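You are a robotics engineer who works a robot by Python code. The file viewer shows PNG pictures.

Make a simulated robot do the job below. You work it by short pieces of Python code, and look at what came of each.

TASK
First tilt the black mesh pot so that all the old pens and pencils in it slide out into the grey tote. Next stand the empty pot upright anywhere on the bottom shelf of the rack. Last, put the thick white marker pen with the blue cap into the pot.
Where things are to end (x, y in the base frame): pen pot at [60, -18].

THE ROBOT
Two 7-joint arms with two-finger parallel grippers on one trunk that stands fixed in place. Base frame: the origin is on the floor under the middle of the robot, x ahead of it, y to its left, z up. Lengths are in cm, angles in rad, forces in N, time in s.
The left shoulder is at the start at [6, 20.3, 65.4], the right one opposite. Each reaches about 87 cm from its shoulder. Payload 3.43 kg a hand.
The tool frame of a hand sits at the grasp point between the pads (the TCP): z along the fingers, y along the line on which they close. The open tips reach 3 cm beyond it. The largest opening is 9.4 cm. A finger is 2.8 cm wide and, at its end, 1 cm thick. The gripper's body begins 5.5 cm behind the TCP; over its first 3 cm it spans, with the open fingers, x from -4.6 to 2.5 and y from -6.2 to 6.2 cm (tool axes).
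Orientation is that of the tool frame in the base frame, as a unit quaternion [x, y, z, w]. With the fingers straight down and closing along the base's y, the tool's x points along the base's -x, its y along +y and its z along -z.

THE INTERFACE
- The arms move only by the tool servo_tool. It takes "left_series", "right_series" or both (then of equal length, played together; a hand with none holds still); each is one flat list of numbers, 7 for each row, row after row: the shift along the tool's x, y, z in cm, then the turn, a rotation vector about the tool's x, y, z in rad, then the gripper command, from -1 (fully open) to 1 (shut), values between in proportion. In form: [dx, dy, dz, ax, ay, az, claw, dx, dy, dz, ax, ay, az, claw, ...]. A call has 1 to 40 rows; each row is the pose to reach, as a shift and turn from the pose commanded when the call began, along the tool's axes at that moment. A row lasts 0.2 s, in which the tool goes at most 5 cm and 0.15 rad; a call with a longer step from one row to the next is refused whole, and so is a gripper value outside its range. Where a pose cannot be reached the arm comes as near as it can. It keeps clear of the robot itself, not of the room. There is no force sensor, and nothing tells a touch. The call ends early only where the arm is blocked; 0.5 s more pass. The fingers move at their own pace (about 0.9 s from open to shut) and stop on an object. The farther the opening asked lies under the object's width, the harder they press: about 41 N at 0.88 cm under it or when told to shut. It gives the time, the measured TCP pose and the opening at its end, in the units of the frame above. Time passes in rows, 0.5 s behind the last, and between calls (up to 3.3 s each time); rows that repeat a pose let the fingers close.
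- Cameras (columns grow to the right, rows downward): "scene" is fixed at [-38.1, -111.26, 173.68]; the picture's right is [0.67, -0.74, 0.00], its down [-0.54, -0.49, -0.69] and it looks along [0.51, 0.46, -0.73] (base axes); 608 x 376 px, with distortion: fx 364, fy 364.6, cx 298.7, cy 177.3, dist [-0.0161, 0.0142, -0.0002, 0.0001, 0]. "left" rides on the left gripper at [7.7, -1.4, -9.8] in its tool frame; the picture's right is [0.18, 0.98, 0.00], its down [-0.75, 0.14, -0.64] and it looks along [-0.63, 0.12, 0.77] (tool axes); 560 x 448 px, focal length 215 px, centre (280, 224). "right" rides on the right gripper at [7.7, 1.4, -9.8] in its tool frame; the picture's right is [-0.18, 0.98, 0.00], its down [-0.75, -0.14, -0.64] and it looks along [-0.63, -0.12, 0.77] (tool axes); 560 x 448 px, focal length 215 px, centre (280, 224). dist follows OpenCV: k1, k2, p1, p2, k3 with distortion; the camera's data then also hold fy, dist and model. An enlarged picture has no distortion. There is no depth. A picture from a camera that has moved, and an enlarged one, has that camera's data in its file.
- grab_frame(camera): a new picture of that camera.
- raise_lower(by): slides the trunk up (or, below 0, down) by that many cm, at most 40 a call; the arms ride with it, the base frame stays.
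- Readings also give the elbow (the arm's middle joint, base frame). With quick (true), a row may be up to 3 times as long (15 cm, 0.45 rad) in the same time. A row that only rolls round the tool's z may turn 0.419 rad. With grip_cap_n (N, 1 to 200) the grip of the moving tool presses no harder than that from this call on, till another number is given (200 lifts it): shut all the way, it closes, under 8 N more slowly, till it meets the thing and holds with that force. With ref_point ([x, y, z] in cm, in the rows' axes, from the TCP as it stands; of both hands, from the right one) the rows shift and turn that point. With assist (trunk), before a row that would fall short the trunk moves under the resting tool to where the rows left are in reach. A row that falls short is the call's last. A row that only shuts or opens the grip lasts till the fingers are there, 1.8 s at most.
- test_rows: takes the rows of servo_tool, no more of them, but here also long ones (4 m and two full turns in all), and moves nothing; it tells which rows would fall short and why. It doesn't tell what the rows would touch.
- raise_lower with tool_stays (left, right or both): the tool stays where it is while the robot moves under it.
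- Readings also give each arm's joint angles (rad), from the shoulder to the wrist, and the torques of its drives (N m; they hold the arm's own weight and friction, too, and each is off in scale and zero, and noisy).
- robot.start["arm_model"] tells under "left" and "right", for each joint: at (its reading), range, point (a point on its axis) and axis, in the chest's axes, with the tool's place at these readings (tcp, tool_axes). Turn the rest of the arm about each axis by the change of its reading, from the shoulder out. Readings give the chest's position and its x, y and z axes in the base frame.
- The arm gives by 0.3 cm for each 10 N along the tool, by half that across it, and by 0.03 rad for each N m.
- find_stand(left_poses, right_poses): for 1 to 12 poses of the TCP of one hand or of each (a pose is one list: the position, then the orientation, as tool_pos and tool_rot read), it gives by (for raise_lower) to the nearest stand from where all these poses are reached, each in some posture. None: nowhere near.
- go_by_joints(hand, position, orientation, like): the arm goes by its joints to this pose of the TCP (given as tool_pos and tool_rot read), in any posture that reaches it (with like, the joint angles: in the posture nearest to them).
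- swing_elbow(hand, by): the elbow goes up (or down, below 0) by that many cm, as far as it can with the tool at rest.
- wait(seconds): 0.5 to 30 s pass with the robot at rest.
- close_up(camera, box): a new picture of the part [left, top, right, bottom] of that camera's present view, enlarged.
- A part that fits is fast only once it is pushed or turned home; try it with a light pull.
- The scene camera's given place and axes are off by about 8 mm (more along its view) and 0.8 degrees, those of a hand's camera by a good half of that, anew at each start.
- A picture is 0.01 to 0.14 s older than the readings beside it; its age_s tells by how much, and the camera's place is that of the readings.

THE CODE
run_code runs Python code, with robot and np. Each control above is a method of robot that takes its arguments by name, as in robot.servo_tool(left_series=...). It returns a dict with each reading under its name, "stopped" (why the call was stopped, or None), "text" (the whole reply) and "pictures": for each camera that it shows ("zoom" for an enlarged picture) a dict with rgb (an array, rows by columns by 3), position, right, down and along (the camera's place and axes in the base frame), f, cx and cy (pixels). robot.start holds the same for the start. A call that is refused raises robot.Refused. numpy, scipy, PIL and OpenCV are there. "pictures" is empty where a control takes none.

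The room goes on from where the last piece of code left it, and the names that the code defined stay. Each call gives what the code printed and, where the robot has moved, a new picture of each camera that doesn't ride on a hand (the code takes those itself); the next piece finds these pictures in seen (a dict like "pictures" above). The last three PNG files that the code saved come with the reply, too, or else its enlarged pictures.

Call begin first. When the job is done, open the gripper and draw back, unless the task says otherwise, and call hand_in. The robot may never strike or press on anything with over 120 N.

Request:
begin()

```text
The code runs in /workdir/runs/start0.
clock: 0.0
left_tool_pos: [31.24, -1.96, 95.3]
left_tool_rot: [-0.001, 1.0, -0.001, 0.0]
left_opening: 9.41
left_joint angles: [-1.227, 0.36, -0.374, 1.063, -0.106, 2.007, 0.826]
left_joint torques: [-2.43, -6.06, 0.6, -4.43, 0.04, 0.01, -0.11]
left_elbow: [12.47, 17.93, 99.37]
right_tool_pos: [25.9, -28.08, 95.29]
right_tool_rot: [0.0, 1.0, 0.001, -0.001]
right_opening: 9.42
right_joint angles: [0.806, -0.438, 0.663, 1.422, -0.087, 2.007, -0.22]
right_joint torques: [-0.68, -2.91, 1.06, -4.47, -0.05, 0.02, 0.0]
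right_elbow: [-0.92, -21.83, 99.04]
trunk travel left (down, up): [-20.9, 4.1]
chest position: [0.1, -0.13, 65.37]
chest axes: [[1.0, 0.0, -0.0011], [0.0, 1.0, 0.0007], [0.0011, -0.0007, 1.0]]
at 0 s; pictures: scene
```

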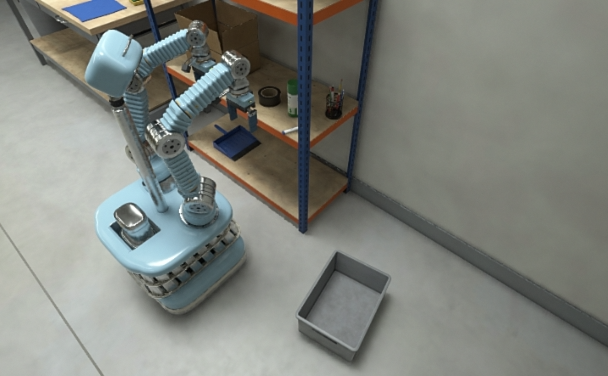

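```python
from PIL import Image
import os, json
print(robot.start.keys())
for k,v in robot.start.items():
    if k not in ('pictures','text'): print(k, v)
def save(p,name,scale=1):
    im=Image.fromarray(p['rgb'])
    if scale!=1: im=im.resize((int(im.width*scale),int(im.height*scale)),Image.LANCZOS)
    im.save(name)
z=robot.close_up(camera='scene',box=[200,40,400,240])
print({k:v for k,v in z['pictures']['zoom'].items() if k!='rgb'}, z['pictures']['zoom']['rgb'].shape)
save(z['pictures']['zoom'],'a.png')
l=robot.grab_frame(camera='left'); r=robot.grab_frame(camera='right')
print({k:v for k,v in r['pictures']['right'].items() if k!='rgb'})
save(l['pictures']['left'],'l.png',1.5);save(r['pictures']['right'],'r.png',1.5)
```

```text
dict_keys(['stopped', 'text', 'clock', 'left_tool_pos', 'left_tool_rot', 'left_opening', 'left_joint angles', 'left_joint torques', 'left_elbow', 'right_tool_pos', 'right_tool_rot', 'right_opening', 'right_joint angles', 'right_joint torques', 'right_elbow', 'trunk travel left (down, up)', 'chest position', 'chest axes', 'pictures', 'arm_model'])
stopped None
clock 0.0
left_tool_pos [31.24, -1.96, 95.3]
left_tool_rot [-0.001, 1.0, -0.001, 0.0]
left_opening 9.41
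left_joint angles [-1.227, 0.36, -0.374, 1.063, -0.106, 2.007, 0.826]
left_joint torques [-2.43, -6.06, 0.6, -4.43, 0.04, 0.01, -0.11]
left_elbow [12.47, 17.93, 99.37]
right_tool_pos [25.9, -28.08, 95.29]
right_tool_rot [0.0, 1.0, 0.001, -0.001]
right_opening 9.42
right_joint angles [0.806, -0.438, 0.663, 1.422, -0.087, 2.007, -0.22]
right_joint torques [-0.68, -2.91, 1.06, -4.47, -0.05, 0.02, 0.0]
right_elbow [-0.92, -21.83, 99.04]
trunk travel left (down, up) [-20.9, 4.1]
chest position [0.1, -0.13, 65.37]
chest axes [[1.0, 0.0, -0.0011], [0.0, 1.0, 0.0007], [0.0011, -0.0007, 1.0]]
arm_model {'left': {'at': [-1.22732, 0.35971, -0.37333, 1.06291, -0.10734, 2.00661, 0.82624], 'range': [[-2.25147, 2.25147], [-1.46608, 2.05949], [-2.56563, 2.56563], [0.03491, 2.56563], [-2.86234, 2.86234], [-2.00713, 2.00713], [-3.00197, 3.00197]], 'point': [[5.94, 14.76, -15.1], [5.93, 20.33, 0.1], [7.14, 20.43, 10.32], [12.29, 17.87, 33.93], [17.75, 12.51, 41.52], [30.97, -1.83, 50.66], [30.98, -1.84, 43.66]], 'axis': [[-0.001, 0.3435, 0.9392], [0.9418, 0.3162, -0.1146], [-0.1175, -0.0102, -0.993], [0.7619, 0.6405, -0.0967], [-0.6137, 0.666, -0.4241], [0.7353, 0.6777, 0.0003], [-0.0017, 0.0014, 1.0]], 'slides': [False, False, False, False, False, False, False], 'tcp': [31.0, -1.86, 30.16], 'tool_axes': [[-1.0, -0.0002, -0.0017], [-0.0002, 1.0, -0.0013], [0.0017, -0.0014, -1.0]]}, 'right': {'at': [0.80634, -0.43808, 0.66375, 1.42244, -0.08639, 2.00643, -0.22044], 'range': [[-2.25147, 2.25147], [-1.46608, 2.05949], [-2.56563, 2.56563], [0.03491, 2.56563], [-2.86234, 2.86234], [-2.00713, 2.00713], [-3.00197, 3.00197]], 'point': [[5.94, -14.7, -15.08], [5.93, -20.24, 0.13], [2.89, -20.47, 9.96], [-0.76, -21.72, 33.95], [6.64, -23.71, 41.54], [25.68, -27.99, 50.64], [25.69, -27.99, 43.64]], 'axis':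 [[0.001, 0.3423, -0.9396], [0.7216, 0.6503, 0.2377], [-0.2946, -0.0223, 0.9554], [0.1824, 0.98, 0.0791], [0.8842, -0.1987, 0.4228], [0.2188, 0.9758, 0.0009], [0.0011, 0.0007, -1.0]], 'slides': [False, False, False, False, False, False, False], 'tcp': [25.71, -27.98, 30.14], 'tool_axes': [[-1.0, 0.0003, -0.0011], [0.0003, 1.0, 0.0007], [0.0011, 0.0007, -1.0]]}}
{'position': array([ -38.1 , -111.26,  173.68]), 'right': array([ 0.669 , -0.7433,  0.    ]), 'down': array([-0.5401, -0.4862, -0.6869]), 'along': array([ 0.5106,  0.4596, -0.7267]), 'f': 686.9, 'cx': 301.5, 'cy': 259.3, 'age_s': 0.045} (378, 608, 3)
{'position': array([ 18.09, -26.68, 105.17]), 'right': array([0.1838, 0.983 , 0.0031]), 'down': array([ 0.7539, -0.1429,  0.6413]), 'along': array([ 0.6308, -0.1155, -0.7673]), 'f': 214.9, 'cx': 280.0, 'cy': 224.0, 'age_s': 0.032}
at 0 s; pictures: a.png, l.png, r.png
```

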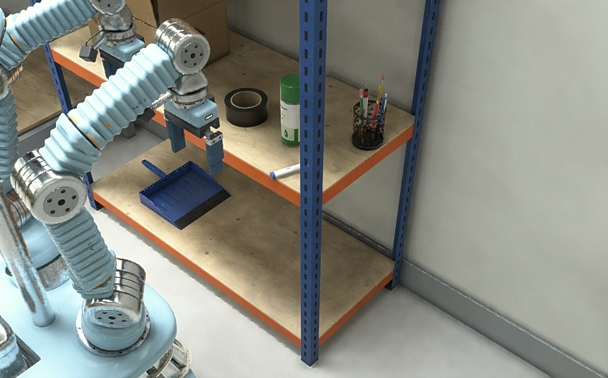

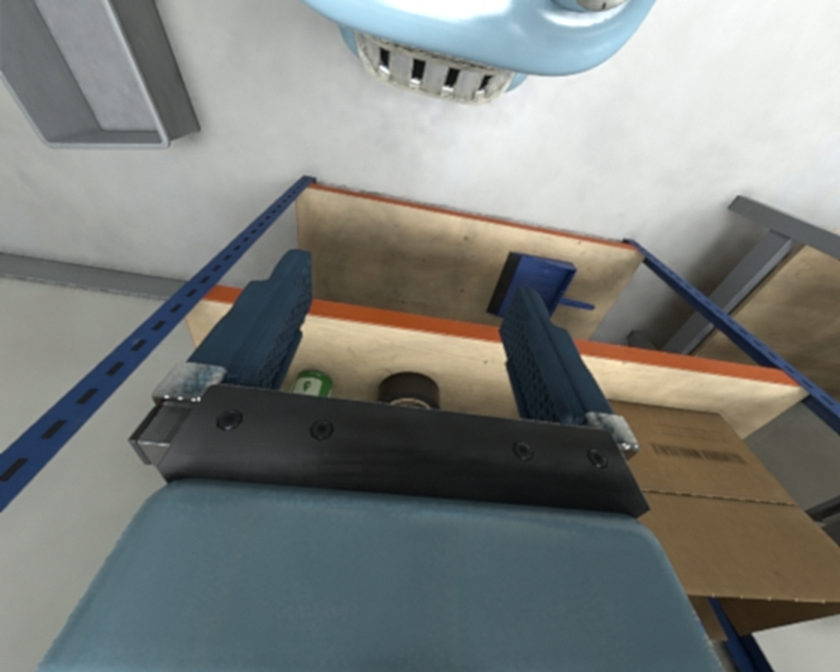

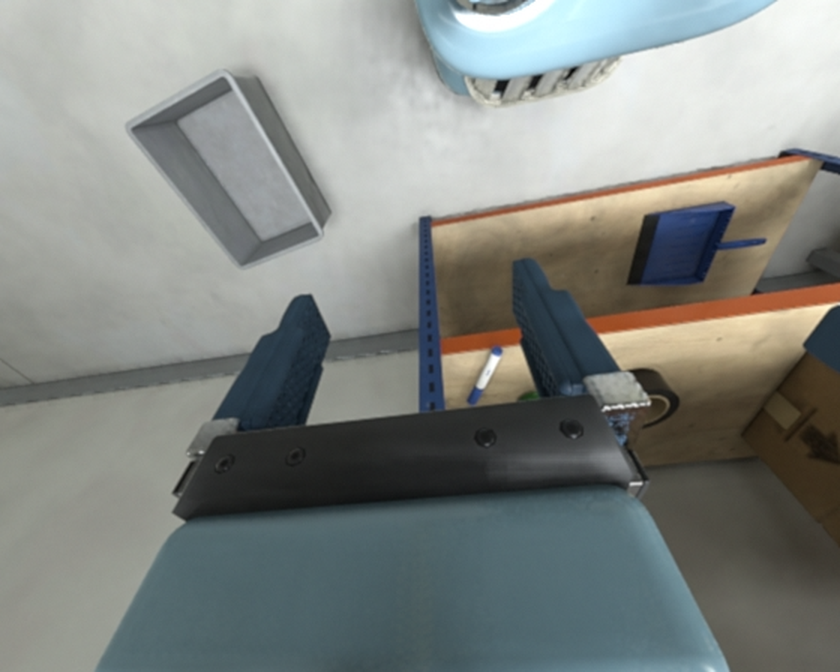

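```python
from scipy.spatial.transform import Rotation as Rot
import cv2
S0=robot.start['pictures']['scene']; R0=r['pictures']['right']; L0=l['pictures']['left']
print({k:v for k,v in S0.items() if k!='rgb'})
def ray(p,u,v):
    x=(u-p['cx'])/p['f']; y=(v-p['cy'])/p.get('fy',p['f'])
    if 'dist' in p:
        K=np.array([[p['f'],0,p['cx']],[0,p.get('fy',p['f']),p['cy']],[0,0,1]])
        x,y=cv2.undistortPoints(np.array([[[u,v]]],float),K,np.array(p['dist'],float))[0,0]
    d=np.array(p['along'])+x*np.array(p['right'])+y*np.array(p['down'])
    return np.array(p['position'],float), d/np.linalg.norm(d)
def onz(p,u,v,z):
    o,d=ray(p,u,v); return o+d*(z-o[2])/d[2]
def onax(p,u,v,ax,val):
    o,d=ray(p,u,v); return o+d*(val-o[ax])/d[ax]
def proj(p,X):
    d=np.array(X,float)-np.array(p['position']); zz=d@np.array(p['along'])
    return np.array([p['cx']+p['f']*(d@np.array(p['right']))/zz, p['cy']+p.get('fy',p['f'])*(d@np.array(p['down']))/zz])
def tri(*obs):
    A=np.zeros((3,3));b=np.zeros(3);rs=[]
    for p,u,v in obs:
        o,d=ray(p,u,v);M=np.eye(3)-np.outer(d,d);A+=M;b+=M@o;rs.append((o,M))
    X=np.linalg.solve(A,b)
    return X,[round(float(np.linalg.norm(M@(X-o))),2) for o,M in rs]
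np.set_printoptions(precision=2,suppress=True)
def zoom(cam,box,name=None,scale=1.5):
    p=robot.close_up(camera=cam,box=box)['pictures']['zoom']
    if name: save(p,name,scale)
    return p
Z1=zoom('scene',[270,70,371,133],'a.png',2)
Z2=zoom('scene',[250,240,450,370],'b.png',2)
Z3=zoom('scene',[170,110,380,245],'c.png',2)
print(Z1['rgb'].shape,Z2['rgb'].shape,Z3['rgb'].shape)
```

```text
{'position': array([ -38.1 , -111.26,  173.68]), 'right': array([ 0.669 , -0.7433,  0.    ]), 'down': array([-0.5401, -0.4862, -0.6869]), 'along': array([ 0.5106,  0.4596, -0.7267]), 'f': 364.0, 'cx': 298.7, 'cy': 177.3, 'fy': 364.6, 'dist': array([-0.0161,  0.0142, -0.0002,  0.0001,  0.    ]), 'model': 'radial', 'age_s': 0.045}
(378, 608, 3) (378, 608, 3) (378, 608, 3)
at 0 s; pictures: a.png, b.png, c.png
```

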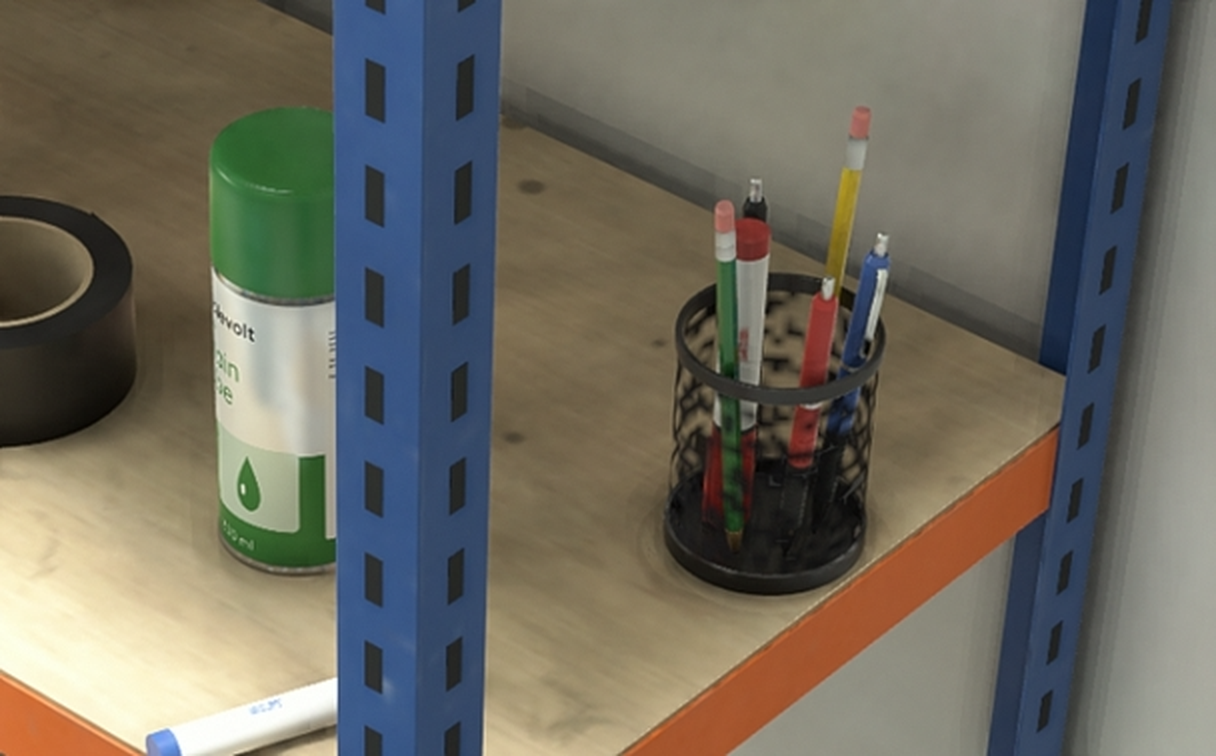

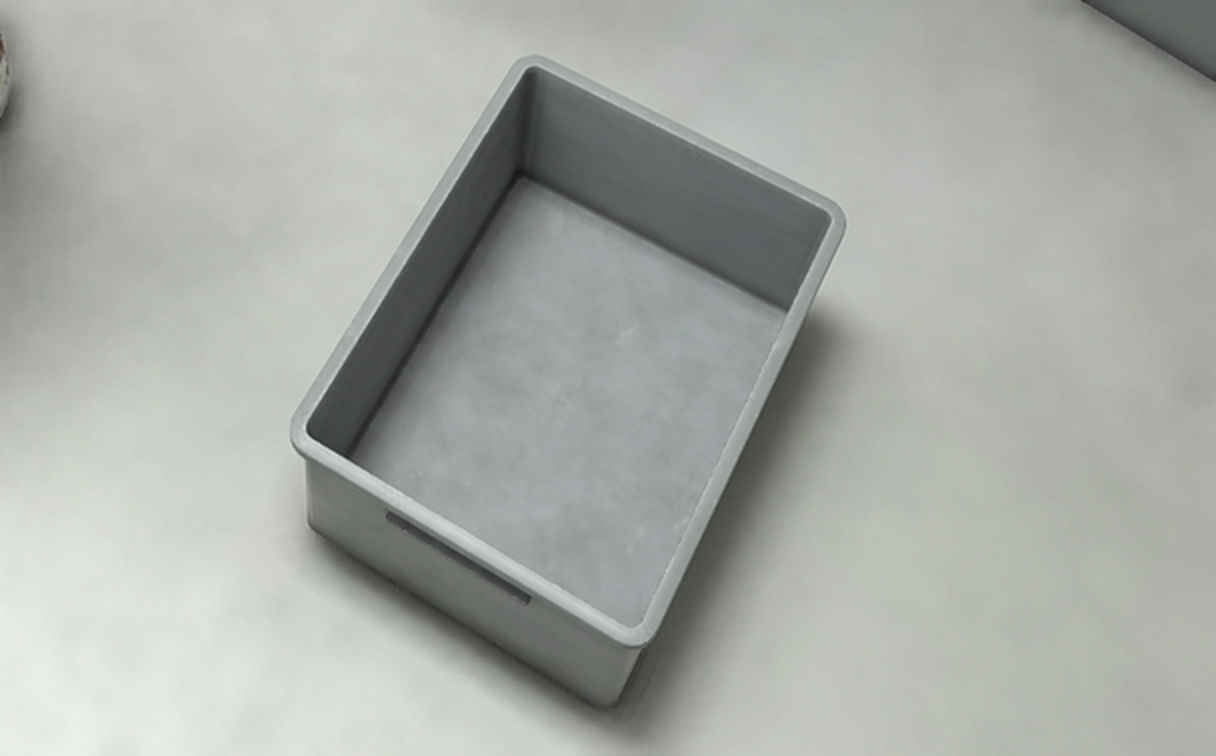

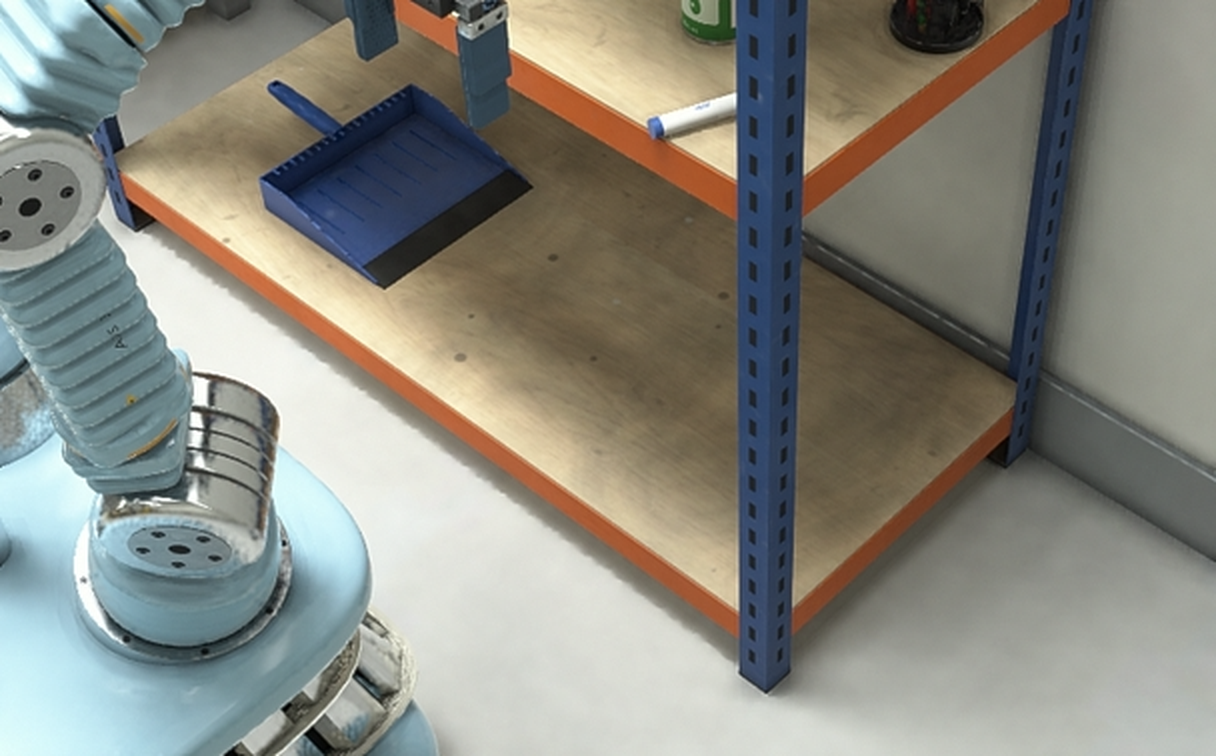

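```python
print('marker end',tri((Z3,656/2,128/2),(R0,497/1.5,352/1.5)))
print('post foot', onz(Z3,767/2,692/2,0), onz(Z3,740/2,676/2,0), onz(Z3,790/2,676/2,0), onz(R0,421/1.5,218/1.5,0),onz(L0,305/1.5,177/1.5,0))
print('rear post foot', onz(Z3,1008/2,466/2,0),onz(Z3,1028/2,448/2,0))
print('left front post foot', onz(Z3,137/2,232/2,0))
print('dustpan corner',tri((Z3,384/2,288/2),(R0,645/1.5,216/1.5),(L0,509/1.5,252/1.5)))
print('dustpan corner2',tri((Z3,532/2,186/2),(R0,627/1.5,284/1.5),(L0,487/1.5,312/1.5)))
print('tote',tri((Z2,530/2,58/2),(R0,322/1.5,237/1.5),(L0,168/1.5,146/1.5)))
print('tote',tri((Z2,843/2,215/2),(R0,242/1.5,267/1.5),(L0,47/1.5,146/1.5)))
print('tote',tri((Z2,293/2,437/2),(R0,225/1.5,70/1.5)))
print('tote',tri((Z2,640/2,641/2),(R0,127/1.5,125/1.5)))
Z4=zoom('scene',[200,0,400,125],'a.png',2)
Z5=zoom('right',[240,180,480,330],'b.png',2)
```

```text
marker end (array([ 52.01, -21.34,  69.16]), [0.71, 0.71])
post foot [ 52.63 -33.18   0.  ] [ 52.25 -29.8    0.  ] [ 55.7  -33.63   0.  ] [ 55.39 -32.99   0.  ] [ 55.18 -32.55   0.  ]
rear post foot [ 93.72 -33.12   0.  ] [ 97.41 -33.18  -0.  ]
left front post foot [51.62 71.83  0.  ]
dustpan corner (array([62.96, 33.72,  8.08]), [1.95, 1.32, 0.66])
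dustpan corner2 (array([85.92, 33.03,  9.53]), [1.7, 1.2, 0.66])
tote (array([ 48.74, -59.85,  17.  ]), [1.05, 0.87, 0.38])
tote (array([ 53.79, -87.73,  16.93]), [0.7, 0.12, 0.58])
tote (array([ 10.41, -66.83,  16.29]), [0.76, 0.76])
tote (array([ 15.6 , -94.79,  16.42]), [0.3, 0.3])
at 0 s; pictures: a.png, b.png
```

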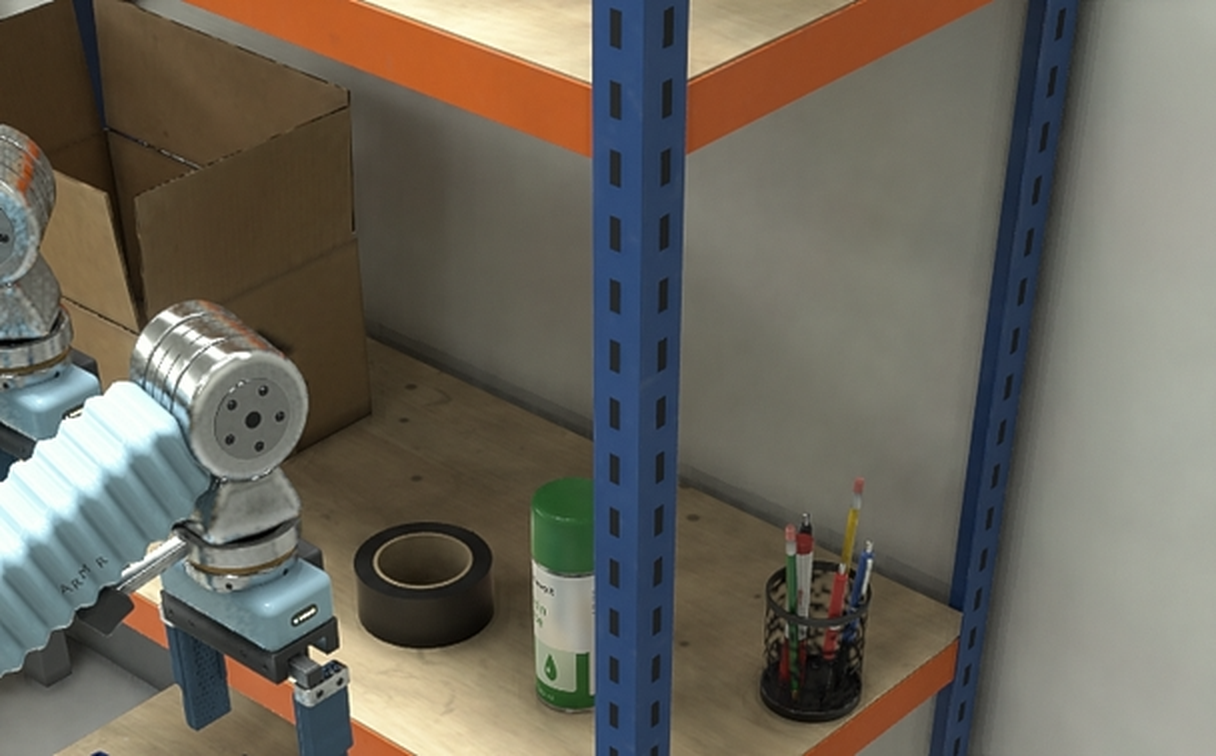

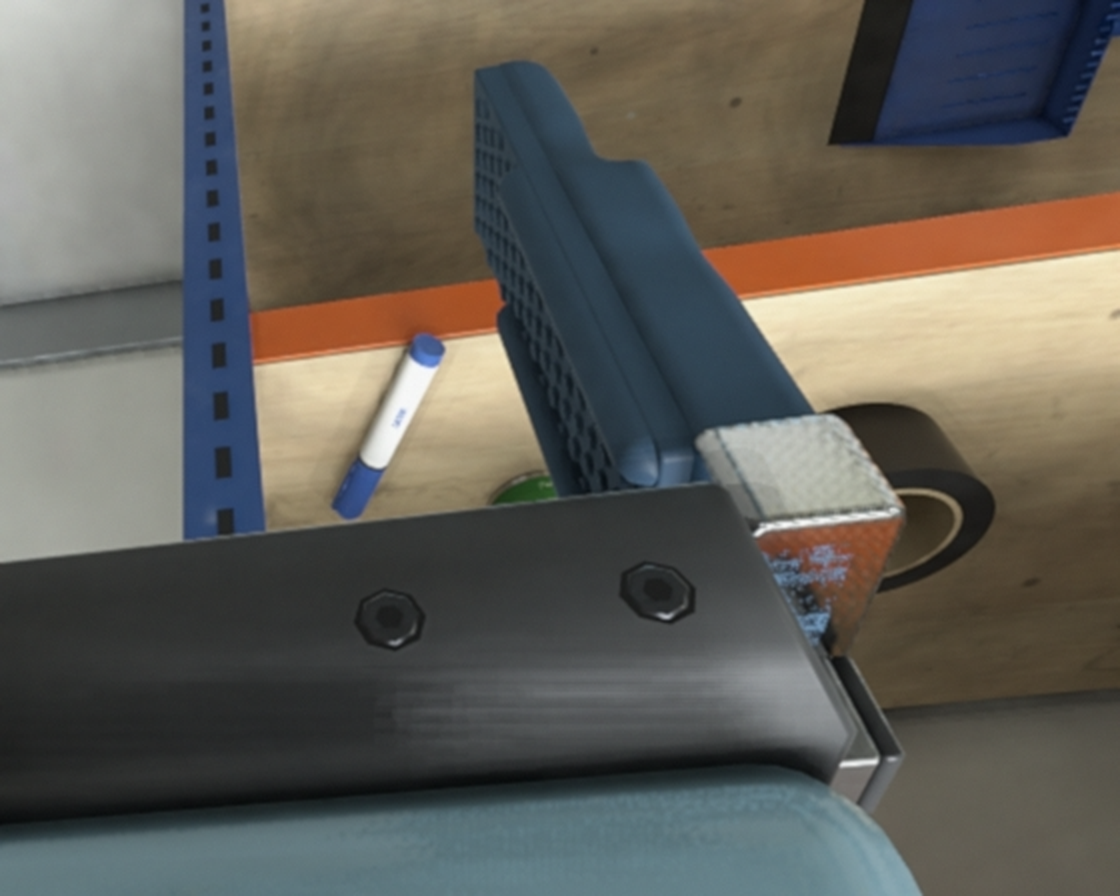

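```python
zs=68
print('pot base',onz(Z1,765/2,535/2,zs), onz(Z1,665/2,530/2,zs+.5),onz(Z1,867/2,535/2,zs+.5))
for h in (9,10,11): print('pot top',h,onz(Z1,780/2,333/2,zs+h), onz(Z1,676/2,333/2,zs+h),onz(Z1,886/2,335/2,zs+h))
print('can base',onz(Z1,288/2,525/2,zs), [onz(Z1,285/2,152/2,zs+h) for h in (15,17,19)])
print('tape', onz(Z4,426/2,608/2,zs))
print('shelf edge', onz(Z1,1060/2,425/2,zs), onz(Z1,625/2,753/2,zs), onz(Z1,2/2,675/2,zs))
print('upper',onax(Z4,592/2,87/2,0,53.5),onax(Z4,592/2,157/2,0,53.5),onax(Z3,738/2,188/2,0,53.5),onax(Z3,738/2,220/2,0,53.5),onax(Z3,738/2,612/2,0,53.5),onax(Z3,738/2,637/2,0,53.5))
print('marker',onz(Z5,427/2*608/608,350/2,zs+1),onz(Z5,345/2,508/2,zs+1), Z5['rgb'].shape)
print('pencil tips', onax(Z1,862/2,108/2,0,82),onax(Z1,722/2,202/2,0,75))
```

```text
pot base [ 77.85 -29.33  68.  ] [ 74.9  -26.56  68.5 ] [ 80.01 -32.72  68.5 ]
pot top 9 [ 78.42 -28.81  77.  ] [ 75.74 -25.84  77.  ] [ 81.04 -31.93  77.  ]
pot top 10 [ 77.21 -29.67  78.  ] [ 74.57 -26.72  78.  ] [ 79.81 -32.75  78.  ]
pot top 11 [ 76.01 -30.52  79.  ] [ 73.39 -27.61  79.  ] [ 78.58 -33.57  79.  ]
can base [ 65.62 -14.75  68.  ] [array([ 68.02, -12.59,  83.  ]), array([ 65.68, -14.77,  85.  ]), array([ 63.34, -16.95,  87.  ])]
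tape [65.58  1.47 68.  ]
shelf edge [ 91.79 -33.73  68.  ] [ 63.68 -33.78  68.  ] [ 51.25 -13.    68.  ]
upper [ 53.5  -28.19 122.52] [ 53.5  -28.18 118.57] [ 53.5  -28.48  65.12] [ 53.5  -28.48  61.66] [ 53.5  -28.4    8.45] [ 53.5  -28.4    4.21]
marker [ 52.94 -21.11  69.  ] [ 64.36 -26.08  69.  ] (448, 560, 3)
pencil tips [ 82.   -29.14  85.31] [ 75.   -28.12  84.14]
at 0 s; pictures: none, as the robot has not moved
```

```python
from scipy.optimize import least_squares
AM=robot.start['arm_model']
state=dict(robot.start)
CH0=np.array(robot.start['chest position'])
def fk(q,hand='right',cz=65.37):
    m=AM[hand]; R=np.eye(3); t=np.zeros(3); pts=[]
    for i in range(7):
        p=np.array(m['point'][i]); a=np.array(m['axis'][i]); a=a/np.linalg.norm(a)
        pts.append(R@p+t)
        Ri=Rot.from_rotvec(a*(q[i]-m['at'][i])).as_matrix()
        t=R@(p-Ri@p)+t; R=R@Ri
    off=np.array([CH0[0],CH0[1],cz])
    T=np.array(m['tool_axes']).T
    T=Rot.from_matrix(T).as_matrix()
    return R@np.array(m['tcp'])+t+off, R@T, np.array(pts)+off
def ori(az,pitch,roll=0):
    # az: heading deg, pitch: deg below horizontal, roll 0: camera on top
    a,p=np.radians([az,pitch])
    z=np.array([np.cos(a)*np.cos(p),np.sin(a)*np.cos(p),-np.sin(p)])
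    x=np.array([np.cos(a)*np.sin(p),np.sin(a)*np.sin(p),np.cos(p)])
    return np.column_stack([x,np.cross(z,x),z])@Rot.from_rotvec([0,0,np.radians(roll)]).as_matrix()
def ik(P,R,q0,hand='right',cz=65.37,w=0.02):
    rg=np.array(AM[hand]['range']); q0=np.clip(q0,rg[:,0]+1e-3,rg[:,1]-1e-3)
    def f(q):
        p,r,_=fk(q,hand,cz)
        return np.r_[p-P,30*Rot.from_matrix(R.T@r).as_rotvec(),w*(q-q0)]
    s=least_squares(f,q0,bounds=(rg[:,0],rg[:,1]),max_nfev=60)
    return s.x,np.linalg.norm(s.fun[:6])
def iks(P,R,hand='right',cz=65.37,n=20,seed=0):
    rg=np.array(AM[hand]['range']); g=np.random.default_rng(seed); out=[]
    for i in range(n):
        q,e=ik(np.array(P,float),R,g.uniform(rg[:,0],rg[:,1])*0.8,hand,cz)
        if e<0.1: out.append(q)
    return out
def quat(R): return [float(v) for v in Rot.from_matrix(R).as_quat()]
print(fk(state['right_joint angles']))
for az,pt in ((45,15),(35,15),(55,15)):
    print(az,pt)
    for q in iks([77,-30,74],ori(az,pt),cz=69,n=14):
        print(q, fk(q,cz=69)[2][3], fk(q,cz=69)[2][5])
print('place')
for az,pt in ((0,15),(30,15),(0,25)):
    print(az,pt)
    for q in iks([59,-18,15],ori(az,pt),cz=45,n=14):
        print(q, fk(q,cz=45)[2][3], fk(q,cz=45)[2][5])
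    print(robot.find_stand(right_poses=[[59,-18,15]+quat(ori(az,pt))])['text'])
```

```text
(array([ 25.79, -28.14,  95.52]), array([[-1.,  0.,  0.],
       [ 0.,  1.,  0.],
       [-0.,  0., -1.]]), array([[  6.04, -14.83,  50.29],
       [  6.03, -20.37,  65.5 ],
       [  2.99, -20.6 ,  75.33],
       [ -0.66, -21.86,  99.32],
       [  6.73, -23.85, 106.91],
       [ 25.77, -28.14, 116.02],
       [ 25.78, -28.14, 109.02]]))
45 15
[-0.01  0.96 -0.82  0.91  1.72  1.28  1.35] [ 35.6  -28.65  84.87] [ 63.   -44.    79.32]
[ 0.63  0.95  0.78  0.91 -2.8  -0.79 -1.46] [ 31.29 -40.87  80.63] [ 63.   -44.    79.31]
[ 0.57  0.91  0.6   0.91 -2.6  -0.82 -1.55] [ 31.5  -39.81  81.95] [ 63.   -44.    79.31]
[0.53 0.89 0.5  0.91 0.65 0.84 1.55] [ 31.66 -39.11  82.64] [ 63.   -44.    79.32]
[ 0.57  0.91  0.61  0.91 -2.6  -0.82 -1.55] [ 31.49 -39.82  81.93] [ 63.   -44.    79.31]
[ 0.44  0.86  0.29  0.91 -2.29 -0.89 -1.67] [ 32.07 -37.64  83.77] [ 63.   -44.    79.31]
[ 0.2   0.86 -0.26  0.91 -1.84 -1.07 -1.78] [ 33.55 -33.37  85.38] [ 63.   -44.    79.31]
[ 0.19  0.86 -0.3   0.91 -1.82 -1.08 -1.78] [ 33.67 -33.07  85.42] [ 63.   -44.    79.31]
[-0.12  1.14 -1.32  0.91 -1.   -1.49 -1.71] [ 37.8  -24.64  81.91] [ 63.   -44.    79.31]
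[ 0.75  1.12  1.26  0.91  2.86 -0.78 -1.17] [ 31.31 -42.85  75.91] [ 63.   -44.    79.31]
[0.5  0.88 0.43 0.91 0.71 0.86 1.52] [ 31.78 -38.66  83.03] [ 63.   -44.    79.32]
[0.64 0.96 0.81 0.91 0.31 0.79 1.69] [ 31.27 -41.01  80.43] [ 63.   -44.    79.31]
[ 0.76  1.15  1.34  0.91 -0.39  0.79  2.03] [ 31.41 -42.99  75.03] [ 63.   -44.    79.31]
35 15
[-0.1   0.86 -0.78  1.14  1.75  1.07  1.25] [ 33.75 -27.17  88.53] [ 60.78 -41.35  79.32]
[ 0.67  0.85  0.76  1.14 -2.67 -0.5  -1.5 ] [ 29.15 -41.67  83.35] [ 60.78 -41.36  79.31]
[ 0.61  0.82  0.63  1.14 -2.5  -0.53 -1.61] [ 29.33 -40.66  84.51] [ 60.78 -41.36  79.31]
[0.6  0.81 0.61 1.14 0.67 0.54 1.52] [ 29.36 -40.49  84.68] [ 60.78 -41.35  79.32]
[ 0.65  0.84  0.72  1.14 -2.61 -0.51 -1.54] [ 29.2  -41.35  83.75] [ 60.78 -41.36  79.31]
[ 0.14  0.76 -0.28  1.14 -1.71 -0.85 -1.9 ] [ 31.7  -32.37  88.82] [ 60.78 -41.36  79.31]
[ 0.19  0.75 -0.19  1.14 -1.77 -0.81 -1.89] [ 31.36 -33.34  88.64] [ 60.78 -41.36  79.31]
[ 0.17  0.75 -0.23  1.14 -1.75 -0.83 -1.89] [ 31.5  -32.95  88.72] [ 60.78 -41.36  79.31]
[-0.27  1.1  -1.33  1.14 -0.99 -1.34 -1.78] [ 36.78 -21.08  84.76] [ 60.78 -41.36  79.31]
[ 0.81  1.02  1.19  1.14  2.86 -0.48 -1.03] [ 29.06 -44.4   78.25] [ 60.78 -41.36  79.31]
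[0.55 0.79 0.49 1.14 0.81 0.57 1.45] [ 29.57 -39.5   85.58] [ 60.78 -41.35  79.32]
[0.7  0.87 0.83 1.14 0.37 0.49 1.7 ] [ 29.08 -42.18  82.69] [ 60.78 -41.35  79.31]
[ 0.82  1.04  1.22  1.14 -0.34  0.48  2.15] [ 29.09 -44.55  77.76] [ 60.78 -41.35  79.31]
55 15
[ 0.15  1.13 -0.86  0.5   1.77  1.47  1.52] [ 37.26 -31.7   78.46] [ 65.64 -46.22  79.32]
[ 0.5   1.11  0.75  0.5  -2.86 -1.17 -1.44] [ 35.16 -37.21  76.78] [ 65.64 -46.22  79.31]
[ 0.44  1.07  0.45  0.5  -2.57 -1.2  -1.51] [ 35.34 -36.42  77.74] [ 65.64 -46.22  79.31]
[0.47 1.08 0.57 0.5  0.46 1.19 1.66] [ 35.24 -36.76  77.4 ] [ 65.64 -46.22  79.32]
[ 0.45  1.07  0.47  0.5  -2.59 -1.2  -1.5 ] [ 35.32 -36.49  77.67] [ 65.64 -46.22  79.31]
[ 0.37  1.05  0.16  0.5  -2.29 -1.24 -1.56] [ 35.63 -35.48  78.41] [ 65.64 -46.22  79.31]
[ 0.24  1.07 -0.41  0.5  -1.78 -1.36 -1.62] [ 36.46 -33.38  78.91] [ 65.64 -46.22  79.31]
[ 0.23  1.07 -0.43  0.5  -1.76 -1.36 -1.62] [ 36.49 -33.3   78.9 ] [ 65.64 -46.22  79.31]
[ 0.09  1.23 -1.35  0.5  -0.9  -1.58 -1.57] [ 38.12 -30.27  77.05] [ 65.64 -46.22  79.31]
[ 0.57  1.21  1.28  0.5   2.86 -1.17 -1.3 ] [ 35.21 -37.97  74.58] [ 65.65 -46.22  79.31]
[0.43 1.07 0.38 0.5  0.63 1.21 1.62] [ 35.39 -36.23  77.92] [ 65.64 -46.22  79.31]
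[0.48 1.09 0.61 0.5  0.41 1.18 1.67] [ 35.21 -36.89  77.26] [ 65.64 -46.22  79.31]
[ 0.58  1.25  1.45  0.5  -0.46  1.19  1.89] [ 35.32 -38.    73.8 ] [ 65.64 -46.22  79.31]
[0.48 1.09 0.62 0.5  0.41 1.18 1.67] [ 35.21 -36.9   77.24] [ 65.64 -46.22  79.31]
place
0 15
[ 0.48  1.28  0.29  2.01 -0.21 -1.39  2.47] [ 36.62 -36.29  46.3 ] [ 39.2  -17.99  20.31]
[-0.6   1.58 -0.78  2.01 -2.86  1.34  0.54] [35.83 -3.3  48.41] [ 39.2  -18.    20.32]
[ 0.19  1.24  0.    2.01 -0.09 -1.44  2.77] [ 39.06 -28.94  50.26] [ 39.2  -17.99  20.31]
[-0.6   1.58 -0.78  2.01 -2.86  1.34  0.54] [35.83 -3.3  48.41] [ 39.2  -18.    20.32]
[-0.6   1.58 -0.78  2.01 -2.86  1.34  0.54] [35.83 -3.3  48.41] [ 39.2  -18.    20.32]
[-0.29  1.35 -0.48  2.01  0.12 -1.43 -3.  ] [ 39.27 -14.15  51.96] [ 39.2  -18.    20.31]
[-0.29  1.35 -0.48  2.01  0.12 -1.43 -3.  ] [ 39.27 -14.15  51.96] [ 39.2  -18.    20.31]
[-0.42  1.43 -0.6   2.01  0.19 -1.4  -2.84] [38.28 -9.62 51.06] [ 39.2  -18.    20.31]
[ 0.74  1.39  0.55  2.01  2.82  1.31 -0.96] [ 32.7  -41.78  40.55] [ 39.2  -18.    20.31]
[ 1.13  1.77  0.94  2.01 -0.44 -1.09  1.6 ] [ 22.78 -44.5   27.02] [ 39.2  -18.    20.31]
[ 0.7   1.37  0.52  2.01  2.84  1.32 -0.92] [ 33.31 -41.17  41.43] [ 39.2  -18.    20.31]
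[ 0.59  1.32  0.4   2.01 -0.26 -1.36  2.35] [ 35.14 -38.87  44.08] [ 39.2  -17.99  20.31]
by: -10.0
30 15
[ 0.33  1.16 -0.1   1.91  2.32  1.16 -0.2 ] [ 37.08 -34.12  51.23] [ 41.86 -27.9   20.31]
[ 1.38  1.87  1.18  1.91 -2.86  0.28 -2.53] [ 15.57 -45.65  23.66] [ 41.85 -27.9   20.31]
[-0.09  1.3  -0.57  1.91 -0.63 -1.45 -3.  ] [ 39.92 -21.55  51.5 ] [ 41.85 -27.9   20.31]
[ 0.6   1.17  0.21  1.91 -0.9  -0.95  2.74] [ 33.74 -40.68  48.38] [ 41.85 -27.9   20.31]
[ 1.38  1.87  1.18  1.91 -2.86  0.28 -2.53] [ 15.57 -45.65  23.66] [ 41.85 -27.9   20.31]
[ 1.38  1.87  1.18  1.91 -2.86  0.28 -2.53] [ 15.57 -45.65  23.66] [ 41.85 -27.9   20.31]
[-0.09  1.3  -0.57  1.91 -0.63 -1.45 -3.  ] [ 39.92 -21.55  51.5 ] [ 41.85 -27.9   20.31]
[-0.09  1.3  -0.57  1.91 -0.63 -1.45 -3.  ] [ 39.92 -21.55  51.5 ] [ 41.85 -27.9   20.31]
[-0.23  1.4  -0.73  1.91 -0.52 -1.55 -2.85] [ 39.96 -16.45  50.01] [ 41.85 -27.9   20.31]
[ 0.93  1.31  0.59  1.91  2.22  0.67 -0.71] [ 28.04 -46.76  42.  ] [ 41.86 -27.9   20.31]
[ 1.28  1.68  1.03  1.91 -0.39 -0.29  1.46] [ 18.81 -48.12  29.09] [ 41.85 -27.9   20.32]
[ 1.3   1.72  1.06  1.91 -0.25 -0.28  1.29] [ 18.06 -47.74  27.89] [ 41.85 -27.9   20.32]
[ 0.88  1.28  0.53  1.91 -0.92 -0.71  2.49] [ 29.01 -46.04  43.18] [ 41.85 -27.9   20.31]
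by: -10.0
0 25
[ 0.26  1.15  0.12  2.05 -0.01 -1.21  2.64] [ 37.83 -31.64  52.37] [ 40.42 -17.99  23.67]
[ 0.01  1.16 -0.15  2.05  0.03 -1.21  2.91] [ 38.87 -24.68  54.81] [ 40.42 -17.99  23.67]
[-0.32  1.26 -0.49  2.05  0.08 -1.19 -3.  ] [ 38.46 -14.39  55.29] [ 40.42 -18.    23.66]
[-0.39  1.29 -0.56  2.05  0.09 -1.18 -2.92] [ 38.09 -12.23  54.94] [ 40.42 -18.    23.66]
[-0.59  1.45 -0.77  2.05  0.13 -1.15 -2.63] [36.05 -5.01 52.46] [ 40.42 -18.    23.66]
[ 1.05  1.65  0.96  2.05 -0.14 -1.13  1.57] [ 25.5  -45.18  31.12] [ 40.42 -18.    23.67]
[ 0.54  1.22  0.41  2.05 -0.05 -1.21  2.34] [ 35.43 -38.23  47.8 ] [ 40.42 -17.99  23.67]
by: -10.0
at 0 s; pictures: scene
```

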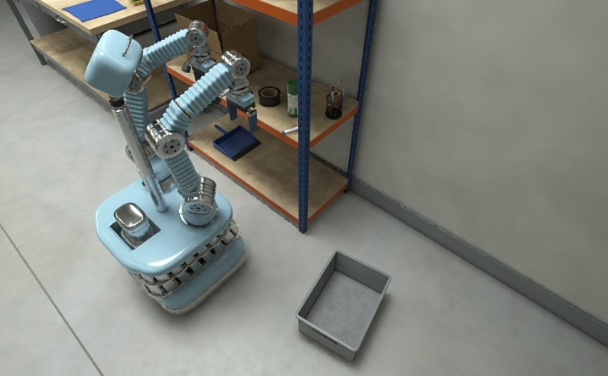

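```python
from scipy.spatial.transform import Slerp
grip={'right':-1.0,'left':-1.0}
def upd(res):
    for k,v in res.items():
        if k not in('pictures',): state[k]=v
    return res
def pose(hand='right'):
    return np.array(state[hand+'_tool_pos'],float), Rot.from_quat(state[hand+'_tool_rot']).as_matrix()
def rep(hand='right'):
    P,R=pose(hand); z=R[:,2]
    az=np.degrees(np.arctan2(z[1],z[0])); pt=np.degrees(np.arcsin(np.clip(-z[2],-1,1)))
    ro=np.degrees(Rot.from_matrix(ori(az,pt).T@R).as_rotvec()[2])
    print('t',state['clock'],'P',P,'az/pitch/roll %.1f %.1f %.1f'%(az,pt,ro),'open',state[hand+'_opening'],'\n  q',state[hand+'_joint angles'],'elbow',state[hand+'_elbow'],'chest z',state['chest position'][2],'stopped',state.get('stopped'))
def interp(P0,R0,wps,v=3.0,w=0.1,ease=True):
    out=[]
    for P1,R1 in wps:
        P1=np.array(P1,float); rv=Rot.from_matrix(R0.T@R1).as_rotvec()
        n=max(np.linalg.norm(P1-P0)/v,np.linalg.norm(rv)/w,1)
        n=int(np.ceil(n*(1.3 if ease else 1)))
        for i in range(1,n+1):
            s=i/n
            if ease: s=0.45*s+0.55*(3*s*s-2*s**3)
            out.append((P0+(P1-P0)*s,R0@Rot.from_rotvec(rv*s).as_matrix()))
        P0,R0=P1,R1
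    return out
def rows_of(P0,R0,poses,g):
    rows=[]
    for P,R in poses:
        rows+=list(R0.T@(P-P0))+list(Rot.from_matrix(R0.T@R).as_rotvec())+[g]
    return [float(x) for x in rows]
def play(poses,hand='right',g=None,**kw):
    if g is not None: grip[hand]=g
    P0,R0=pose(hand)
    for i in range(0,len(poses),40):
        ch=poses[i:i+40]
        res=upd(robot.servo_tool(**{hand+'_series':rows_of(P0,R0,ch,grip[hand])},**kw))
        P,R=pose(hand)
        if res['stopped'] or np.linalg.norm(P-ch[-1][0])>1.0:
            print('!!',res['text']); break
        P0,R0=ch[-1]
    rep(hand); return res
def move(wps,hand='right',v=3.0,w=0.1,g=None,ease=True,**kw):
    P0,R0=pose(hand)
    return play(interp(P0,R0,wps,v,w,ease),hand,g,**kw)
def test(wps,hand='right'):
    P0,R0=pose(hand)
    ps=interp(P0,R0,wps,6,0.2,False)
    if len(ps)>40: ps=[(np.array(p,float),r) for p,r in wps]
    print(robot.test_rows(**{hand+'_series':rows_of(P0,R0,ps,grip[hand])})['text'])
def setgrip(g,hand='right',n=3,**kw):
    grip[hand]=g
    res=upd(robot.servo_tool(**{hand+'_series':[0,0,0,0,0,0,g]*n},**kw)); rep(hand); return res
def cam(c='right',name=None,scale=2):
    p=robot.grab_frame(camera=c)['pictures'][c]
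    if name: save(p,name,scale)
    return p
def simq(wps,hand='right',cz=None,q=None,every=4):
    cz=cz or state['chest position'][2]
    q=np.array(state[hand+'_joint angles']) if q is None else q
    P0,R0,_=fk(q,hand,cz)
    ps=interp(P0,R0,wps,4,0.13,False)
    for i,(P,R) in enumerate(ps):
        q,e=ik(P,R,q,hand,cz,w=0.3)
        if i%every==0 or i==len(ps)-1:
            pts=fk(q,hand,cz)[2]; print(P,'q',q,'e %.2f'%e,'elb',pts[3],'wr',pts[5])
    return q
# now: az 180, pitch 90, roll 0
wps=[([30,-55,92],ori(-100,85)),([40,-62,86],ori(-30,55)),([48,-62,82],ori(20,25)),([58,-53,80],ori(45,20))]
simq(wps)
test(wps)
```

```text
[ 26.18 -30.58  95.2 ] q [ 0.77 -0.4   0.61  1.41 -0.14  2.   -0.37] e 0.00 elb [ -0.14 -23.33  99.32] wr [ 26.28 -30.46 115.7 ]
[ 27.71 -40.35  93.92] q [ 0.68 -0.25  0.4   1.3  -0.3   1.97 -1.05] e 0.00 elb [  2.79 -27.9   99.02] wr [ 28.15 -39.62 114.4 ]
[ 29.24 -50.12  92.64] q [ 0.69 -0.08  0.24  1.09 -0.39  1.93 -1.77] e 0.00 elb [  7.1  -31.97  97.98] wr [ 29.68 -48.68 113.08]
[ 31.82 -56.27  90.91] q [ 0.74 -0.    0.2   1.03 -0.42  1.76 -2.32] e 0.00 elb [  9.1  -33.86  97.11] wr [ 30.68 -52.73 111.07]
[ 35.45 -58.82  88.73] q [ 0.75 -0.05  0.16  1.19 -0.36  1.41 -2.74] e 0.00 elb [  7.82 -33.02  97.55] wr [ 30.53 -52.95 107.74]
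[ 39.09 -61.36  86.55] q [-0.86 -0.23 -1.2   1.3  -0.61  1.2  -3.  ] e 0.01 elb [  4.19 -38.75  94.65] wr [ 29.92 -55.2  103.82]
[ 43.  -62.   84.5] q [-1.56 -1.04 -0.72  1.39 -1.57  1.62 -3.  ] e 1.02 elb [  8.11 -53.67  74.31] wr [ 28.29 -58.93  98.44]
[ 47.  -62.   82.5] q [-1.6  -1.28 -0.66  1.63 -1.57  1.41 -3.  ] e 9.93 elb [  9.1  -54.72  66.57] wr [ 28.36 -57.27  91.86]
[ 55.5  -55.25  80.5 ] q [-1.85 -1.43 -0.63  1.69 -1.57  1.42 -3.  ] e 16.44 elb [ 17.49 -52.72  61.93] wr [ 34.5  -53.19  88.9 ]
[ 58. -53.  80.] q [-1.93 -1.47 -0.62  1.68 -1.57  1.44 -3.  ] e 18.02 elb [ 20.02 -51.6   61.1 ] wr [ 36.45 -51.95  88.43]
right hand would fall short: row 13, 17, 18, 19, 20, 21, 22, 23 (row 13: joint 7 at its end (1 is at the shoulder); short by 1.3 cm and 0.14 rad; another posture of the arm reaches the last pose; with assist the robot looks for a place from which the rows are in reach)
at 0 s; pictures: scene
```

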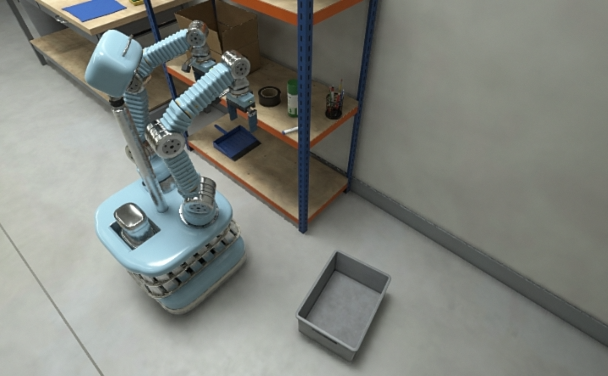

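```python
wps=[([30,-55,92],ori(90,88)),([38,-62,86],ori(40,60)),([48,-62,82],ori(30,30)),([58,-53,80],ori(45,20))]
q=simq(wps)
test(wps)
simq([([77,-30,74],ori(48,15))],q=q,every=2)
```

```text
[ 26.12 -30.2   95.25] q [ 0.85 -0.43  0.63  1.41 -0.1   2.   -0.17] e 0.00 elb [  0.01 -21.99  99.44] wr [ 26.13 -30.25 115.75]
[ 27.41 -38.47  94.17] q [ 1.03 -0.33  0.58  1.32 -0.13  1.96  0.08] e 0.00 elb [  3.43 -24.16  99.7 ] wr [ 27.53 -38.73 114.66]
[ 28.71 -46.73  93.08] q [ 1.17 -0.16  0.61  1.13 -0.2   1.96  0.44] e 0.00 elb [  6.97 -29.3   98.82] wr [ 28.82 -47.23 113.58]
[ 30. -55.  92.] q [ 0.58  0.08 -0.05  0.85 -0.28  2.01  0.8 ] e 0.34 elb [ 11.11 -35.32  96.18] wr [ 29.84 -55.52 112.26]
[ 34.  -58.5  89. ] q [0.82 0.25 0.04 0.67 0.03 2.01 1.2 ] e 0.83 elb [ 14.17 -39.56  93.  ] wr [ 30.24 -62.54 108.19]
[ 38. -62.  86.] q [1.06 0.47 0.43 0.41 0.07 2.   1.71] e 0.00 elb [ 16.38 -44.82  87.54] wr [ 30.15 -68.58 103.76]
[ 46.  -62.   82.8] q [1.24 0.45 0.55 0.79 0.45 1.54 1.74] e 0.00 elb [ 13.58 -45.55  87.86] wr [ 31.89 -70.7   94.86]
[ 55.5  -55.25  80.5 ] q [1.1  0.59 0.64 0.83 0.54 1.41 1.67] e 0.00 elb [ 17.73 -46.58  84.65] wr [ 41.28 -67.76  88.35]
[ 58. -53.  80.] q [1.03 0.65 0.65 0.78 0.53 1.42 1.66] e 0.00 elb [ 19.86 -46.6   83.16] wr [ 44.38 -66.62  87.02]
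right hand would fall short: row 8, 9, 10, 11, 12, 13 (row 8: joint 6 at its end (1 is at the shoulder); short by 2.9 cm and 0.175 rad; another posture of the arm reaches the last pose; with assist the robot looks for a place from which the rows are in reach)
[ 60.37 -50.12  79.25] q [0.99 0.65 0.66 0.86 0.54 1.33 1.65] e 0.00 elb [ 20.51 -46.    83.5 ] wr [ 46.79 -63.89  86.06]
[ 65.12 -44.37  77.75] q [0.88 0.68 0.66 0.93 0.53 1.17 1.64] e 0.00 elb [ 22.81 -44.78  83.2 ] wr [ 51.62 -58.42  84.14]
[ 69.87 -38.62  76.25] q [0.75 0.75 0.65 0.93 0.51 1.05 1.66] e 0.00 elb [ 26.13 -43.12  81.91] wr [ 56.47 -52.94  82.21]
[ 74.62 -32.87  74.75] q [0.6  0.86 0.63 0.83 0.47 0.98 1.68] e 0.00 elb [ 30.21 -40.47  79.72] wr [ 61.32 -47.46  80.28]
[ 77. -30.  74.] q [0.52 0.93 0.61 0.74 0.45 0.96 1.7 ] e 0.00 elb [ 32.48 -38.52  78.21] wr [ 63.75 -44.71  79.31]
at 0 s; pictures: scene
```

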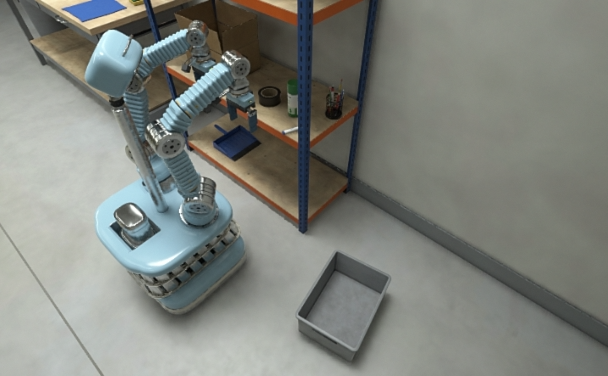

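```python
upd(robot.raise_lower(by=3)); rep()
wps=[([29,-48,88],ori(110,88)),([38,-58,82],ori(40,60)),([48,-60,80],ori(30,30)),([57,-54,80],ori(45,20))]
q=simq(wps)
test(wps)
```

```text
t 1.1 P [ 25.93 -27.96  98.17] az/pitch/roll 135.0 89.8 -45.0 open 9.42 
  q [0.805, -0.438, 0.665, 1.422, -0.086, 2.007, -0.218] elbow [-0.75, -21.65, 101.9] chest z 68.31 stopped None
[ 26.13 -30.04  97.43] q [ 0.84 -0.44  0.62  1.45 -0.09  1.97 -0.17] e 0.00 elb [ -0.36 -21.7  102.32] wr [ 26.15 -30.09 117.93]
[ 27.4  -38.02  93.24] q [ 1.02 -0.39  0.53  1.5  -0.11  1.83  0.07] e 0.00 elb [  2.19 -22.57 102.66] wr [ 27.61 -38.31 113.73]
[ 28.68 -46.    89.05] q [ 1.18 -0.26  0.51  1.47 -0.13  1.71  0.41] e 0.00 elb [  5.41 -26.27 102.43] wr [ 28.93 -46.59 109.54]
[ 31.45 -50.73  86.36] q [ 1.24 -0.08  0.53  1.34 -0.07  1.71  0.81] e 0.00 elb [  7.91 -32.06 100.85] wr [ 30.28 -54.05 106.56]
[ 34.73 -54.36  84.18] q [1.26 0.08 0.51 1.22 0.06 1.67 1.21] e 0.00 elb [  9.47 -36.71  98.64] wr [ 30.55 -60.17 103.39]
[ 38. -58.  82.] q [1.27 0.18 0.47 1.15 0.21 1.56 1.57] e 0.00 elb [ 10.36 -39.77  96.65] wr [ 30.15 -64.58  99.76]
[ 46.  -59.6  80.4] q [1.31 0.34 0.53 1.14 0.55 1.34 1.57] e 0.00 elb [ 11.48 -43.81  93.18] wr [ 31.89 -68.3   92.46]
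[ 57. -54.  80.] q [1.07 0.65 0.61 0.86 0.58 1.4  1.57] e 0.00 elb [ 18.9  -47.2   85.91] wr [ 43.38 -67.61  87.02]
every row is in reach
at 1 s; pictures: scene
```

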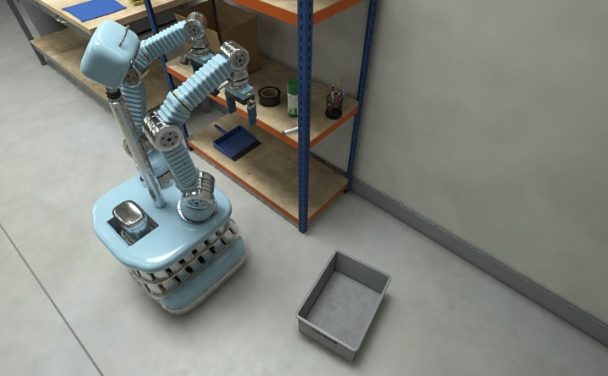

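```python
move(wps[:3],v=3.5,w=0.11)
move(wps[3:])
A1=cam('right','a.png')
```

```text
t 9.6 P [ 47.97 -60.28  80.29] az/pitch/roll 29.9 30.0 0.0 open 9.42 
  q [1.325, 0.382, 0.562, 1.131, 0.623, 1.293, 1.559] elbow [11.57, -44.79, 92.23] chest z 68.34 stopped None
t 11.2 P [ 57.15 -53.7   79.96] az/pitch/roll 45.3 20.1 -0.1 open 9.42 
  q [1.072, 0.634, 0.614, 0.878, 0.588, 1.395, 1.566] elbow [18.8, -47.18, 86.37] chest z 68.34 stopped None
at 11 s; pictures: scene, a.png
```

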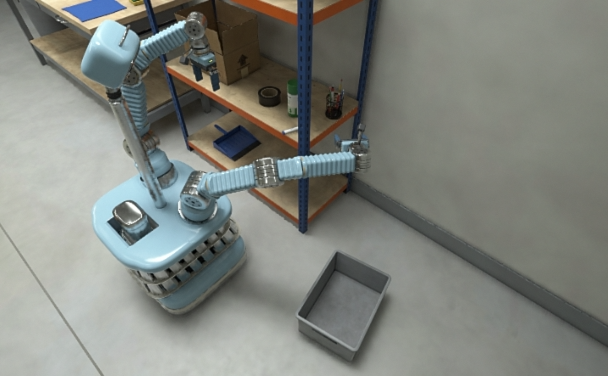

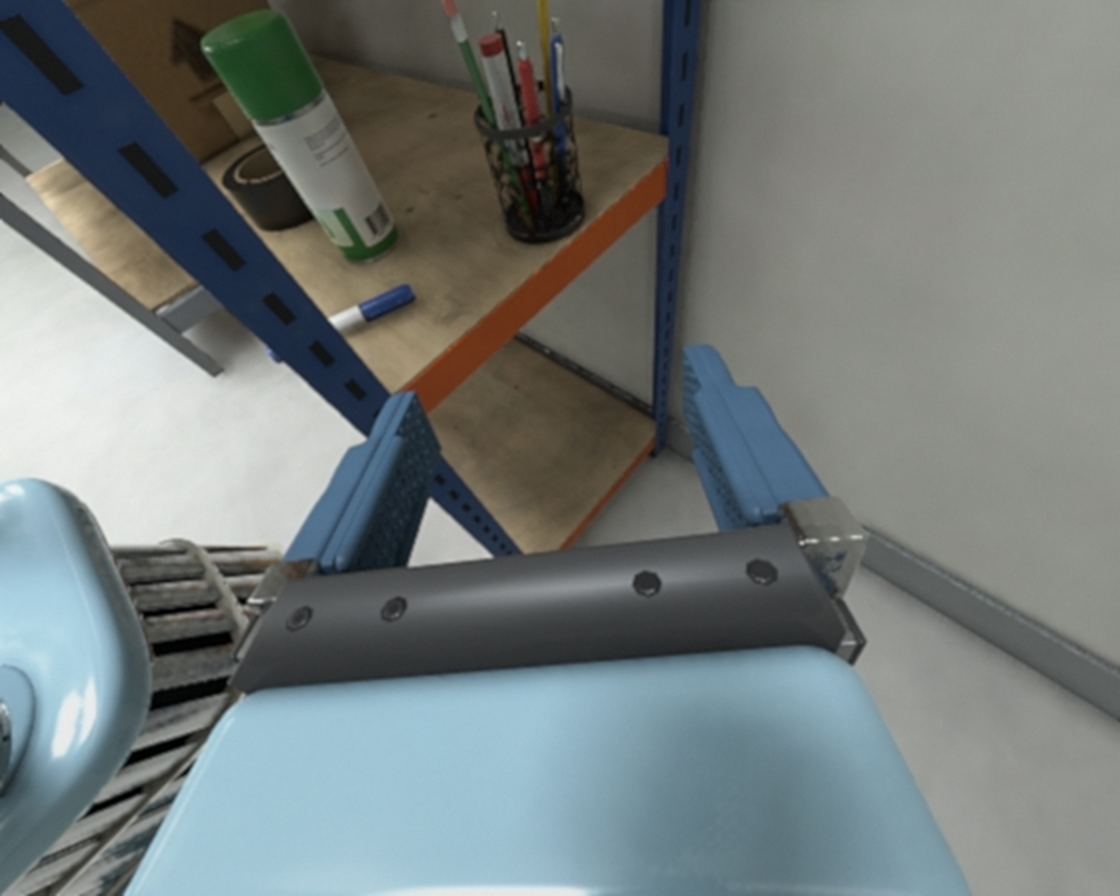

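```python
A1z=zoom('right',[160,0,360,160],'a.png',2)
move([([68,-44,80],ori(55,15))])
A2=cam('right','b.png')
A2z=zoom('right',[160,0,400,192],'c.png',2)
```

```text
t 13.1 P [ 67.75 -44.17  80.31] az/pitch/roll 54.6 15.1 -0.2 open 9.42 
  q [0.621, 1.014, 0.588, 0.208, 0.463, 1.593, 1.765] elbow [32.18, -40.74, 77.28] chest z 68.38 stopped None
at 13 s; pictures: scene, a.png, b.png, c.png
```

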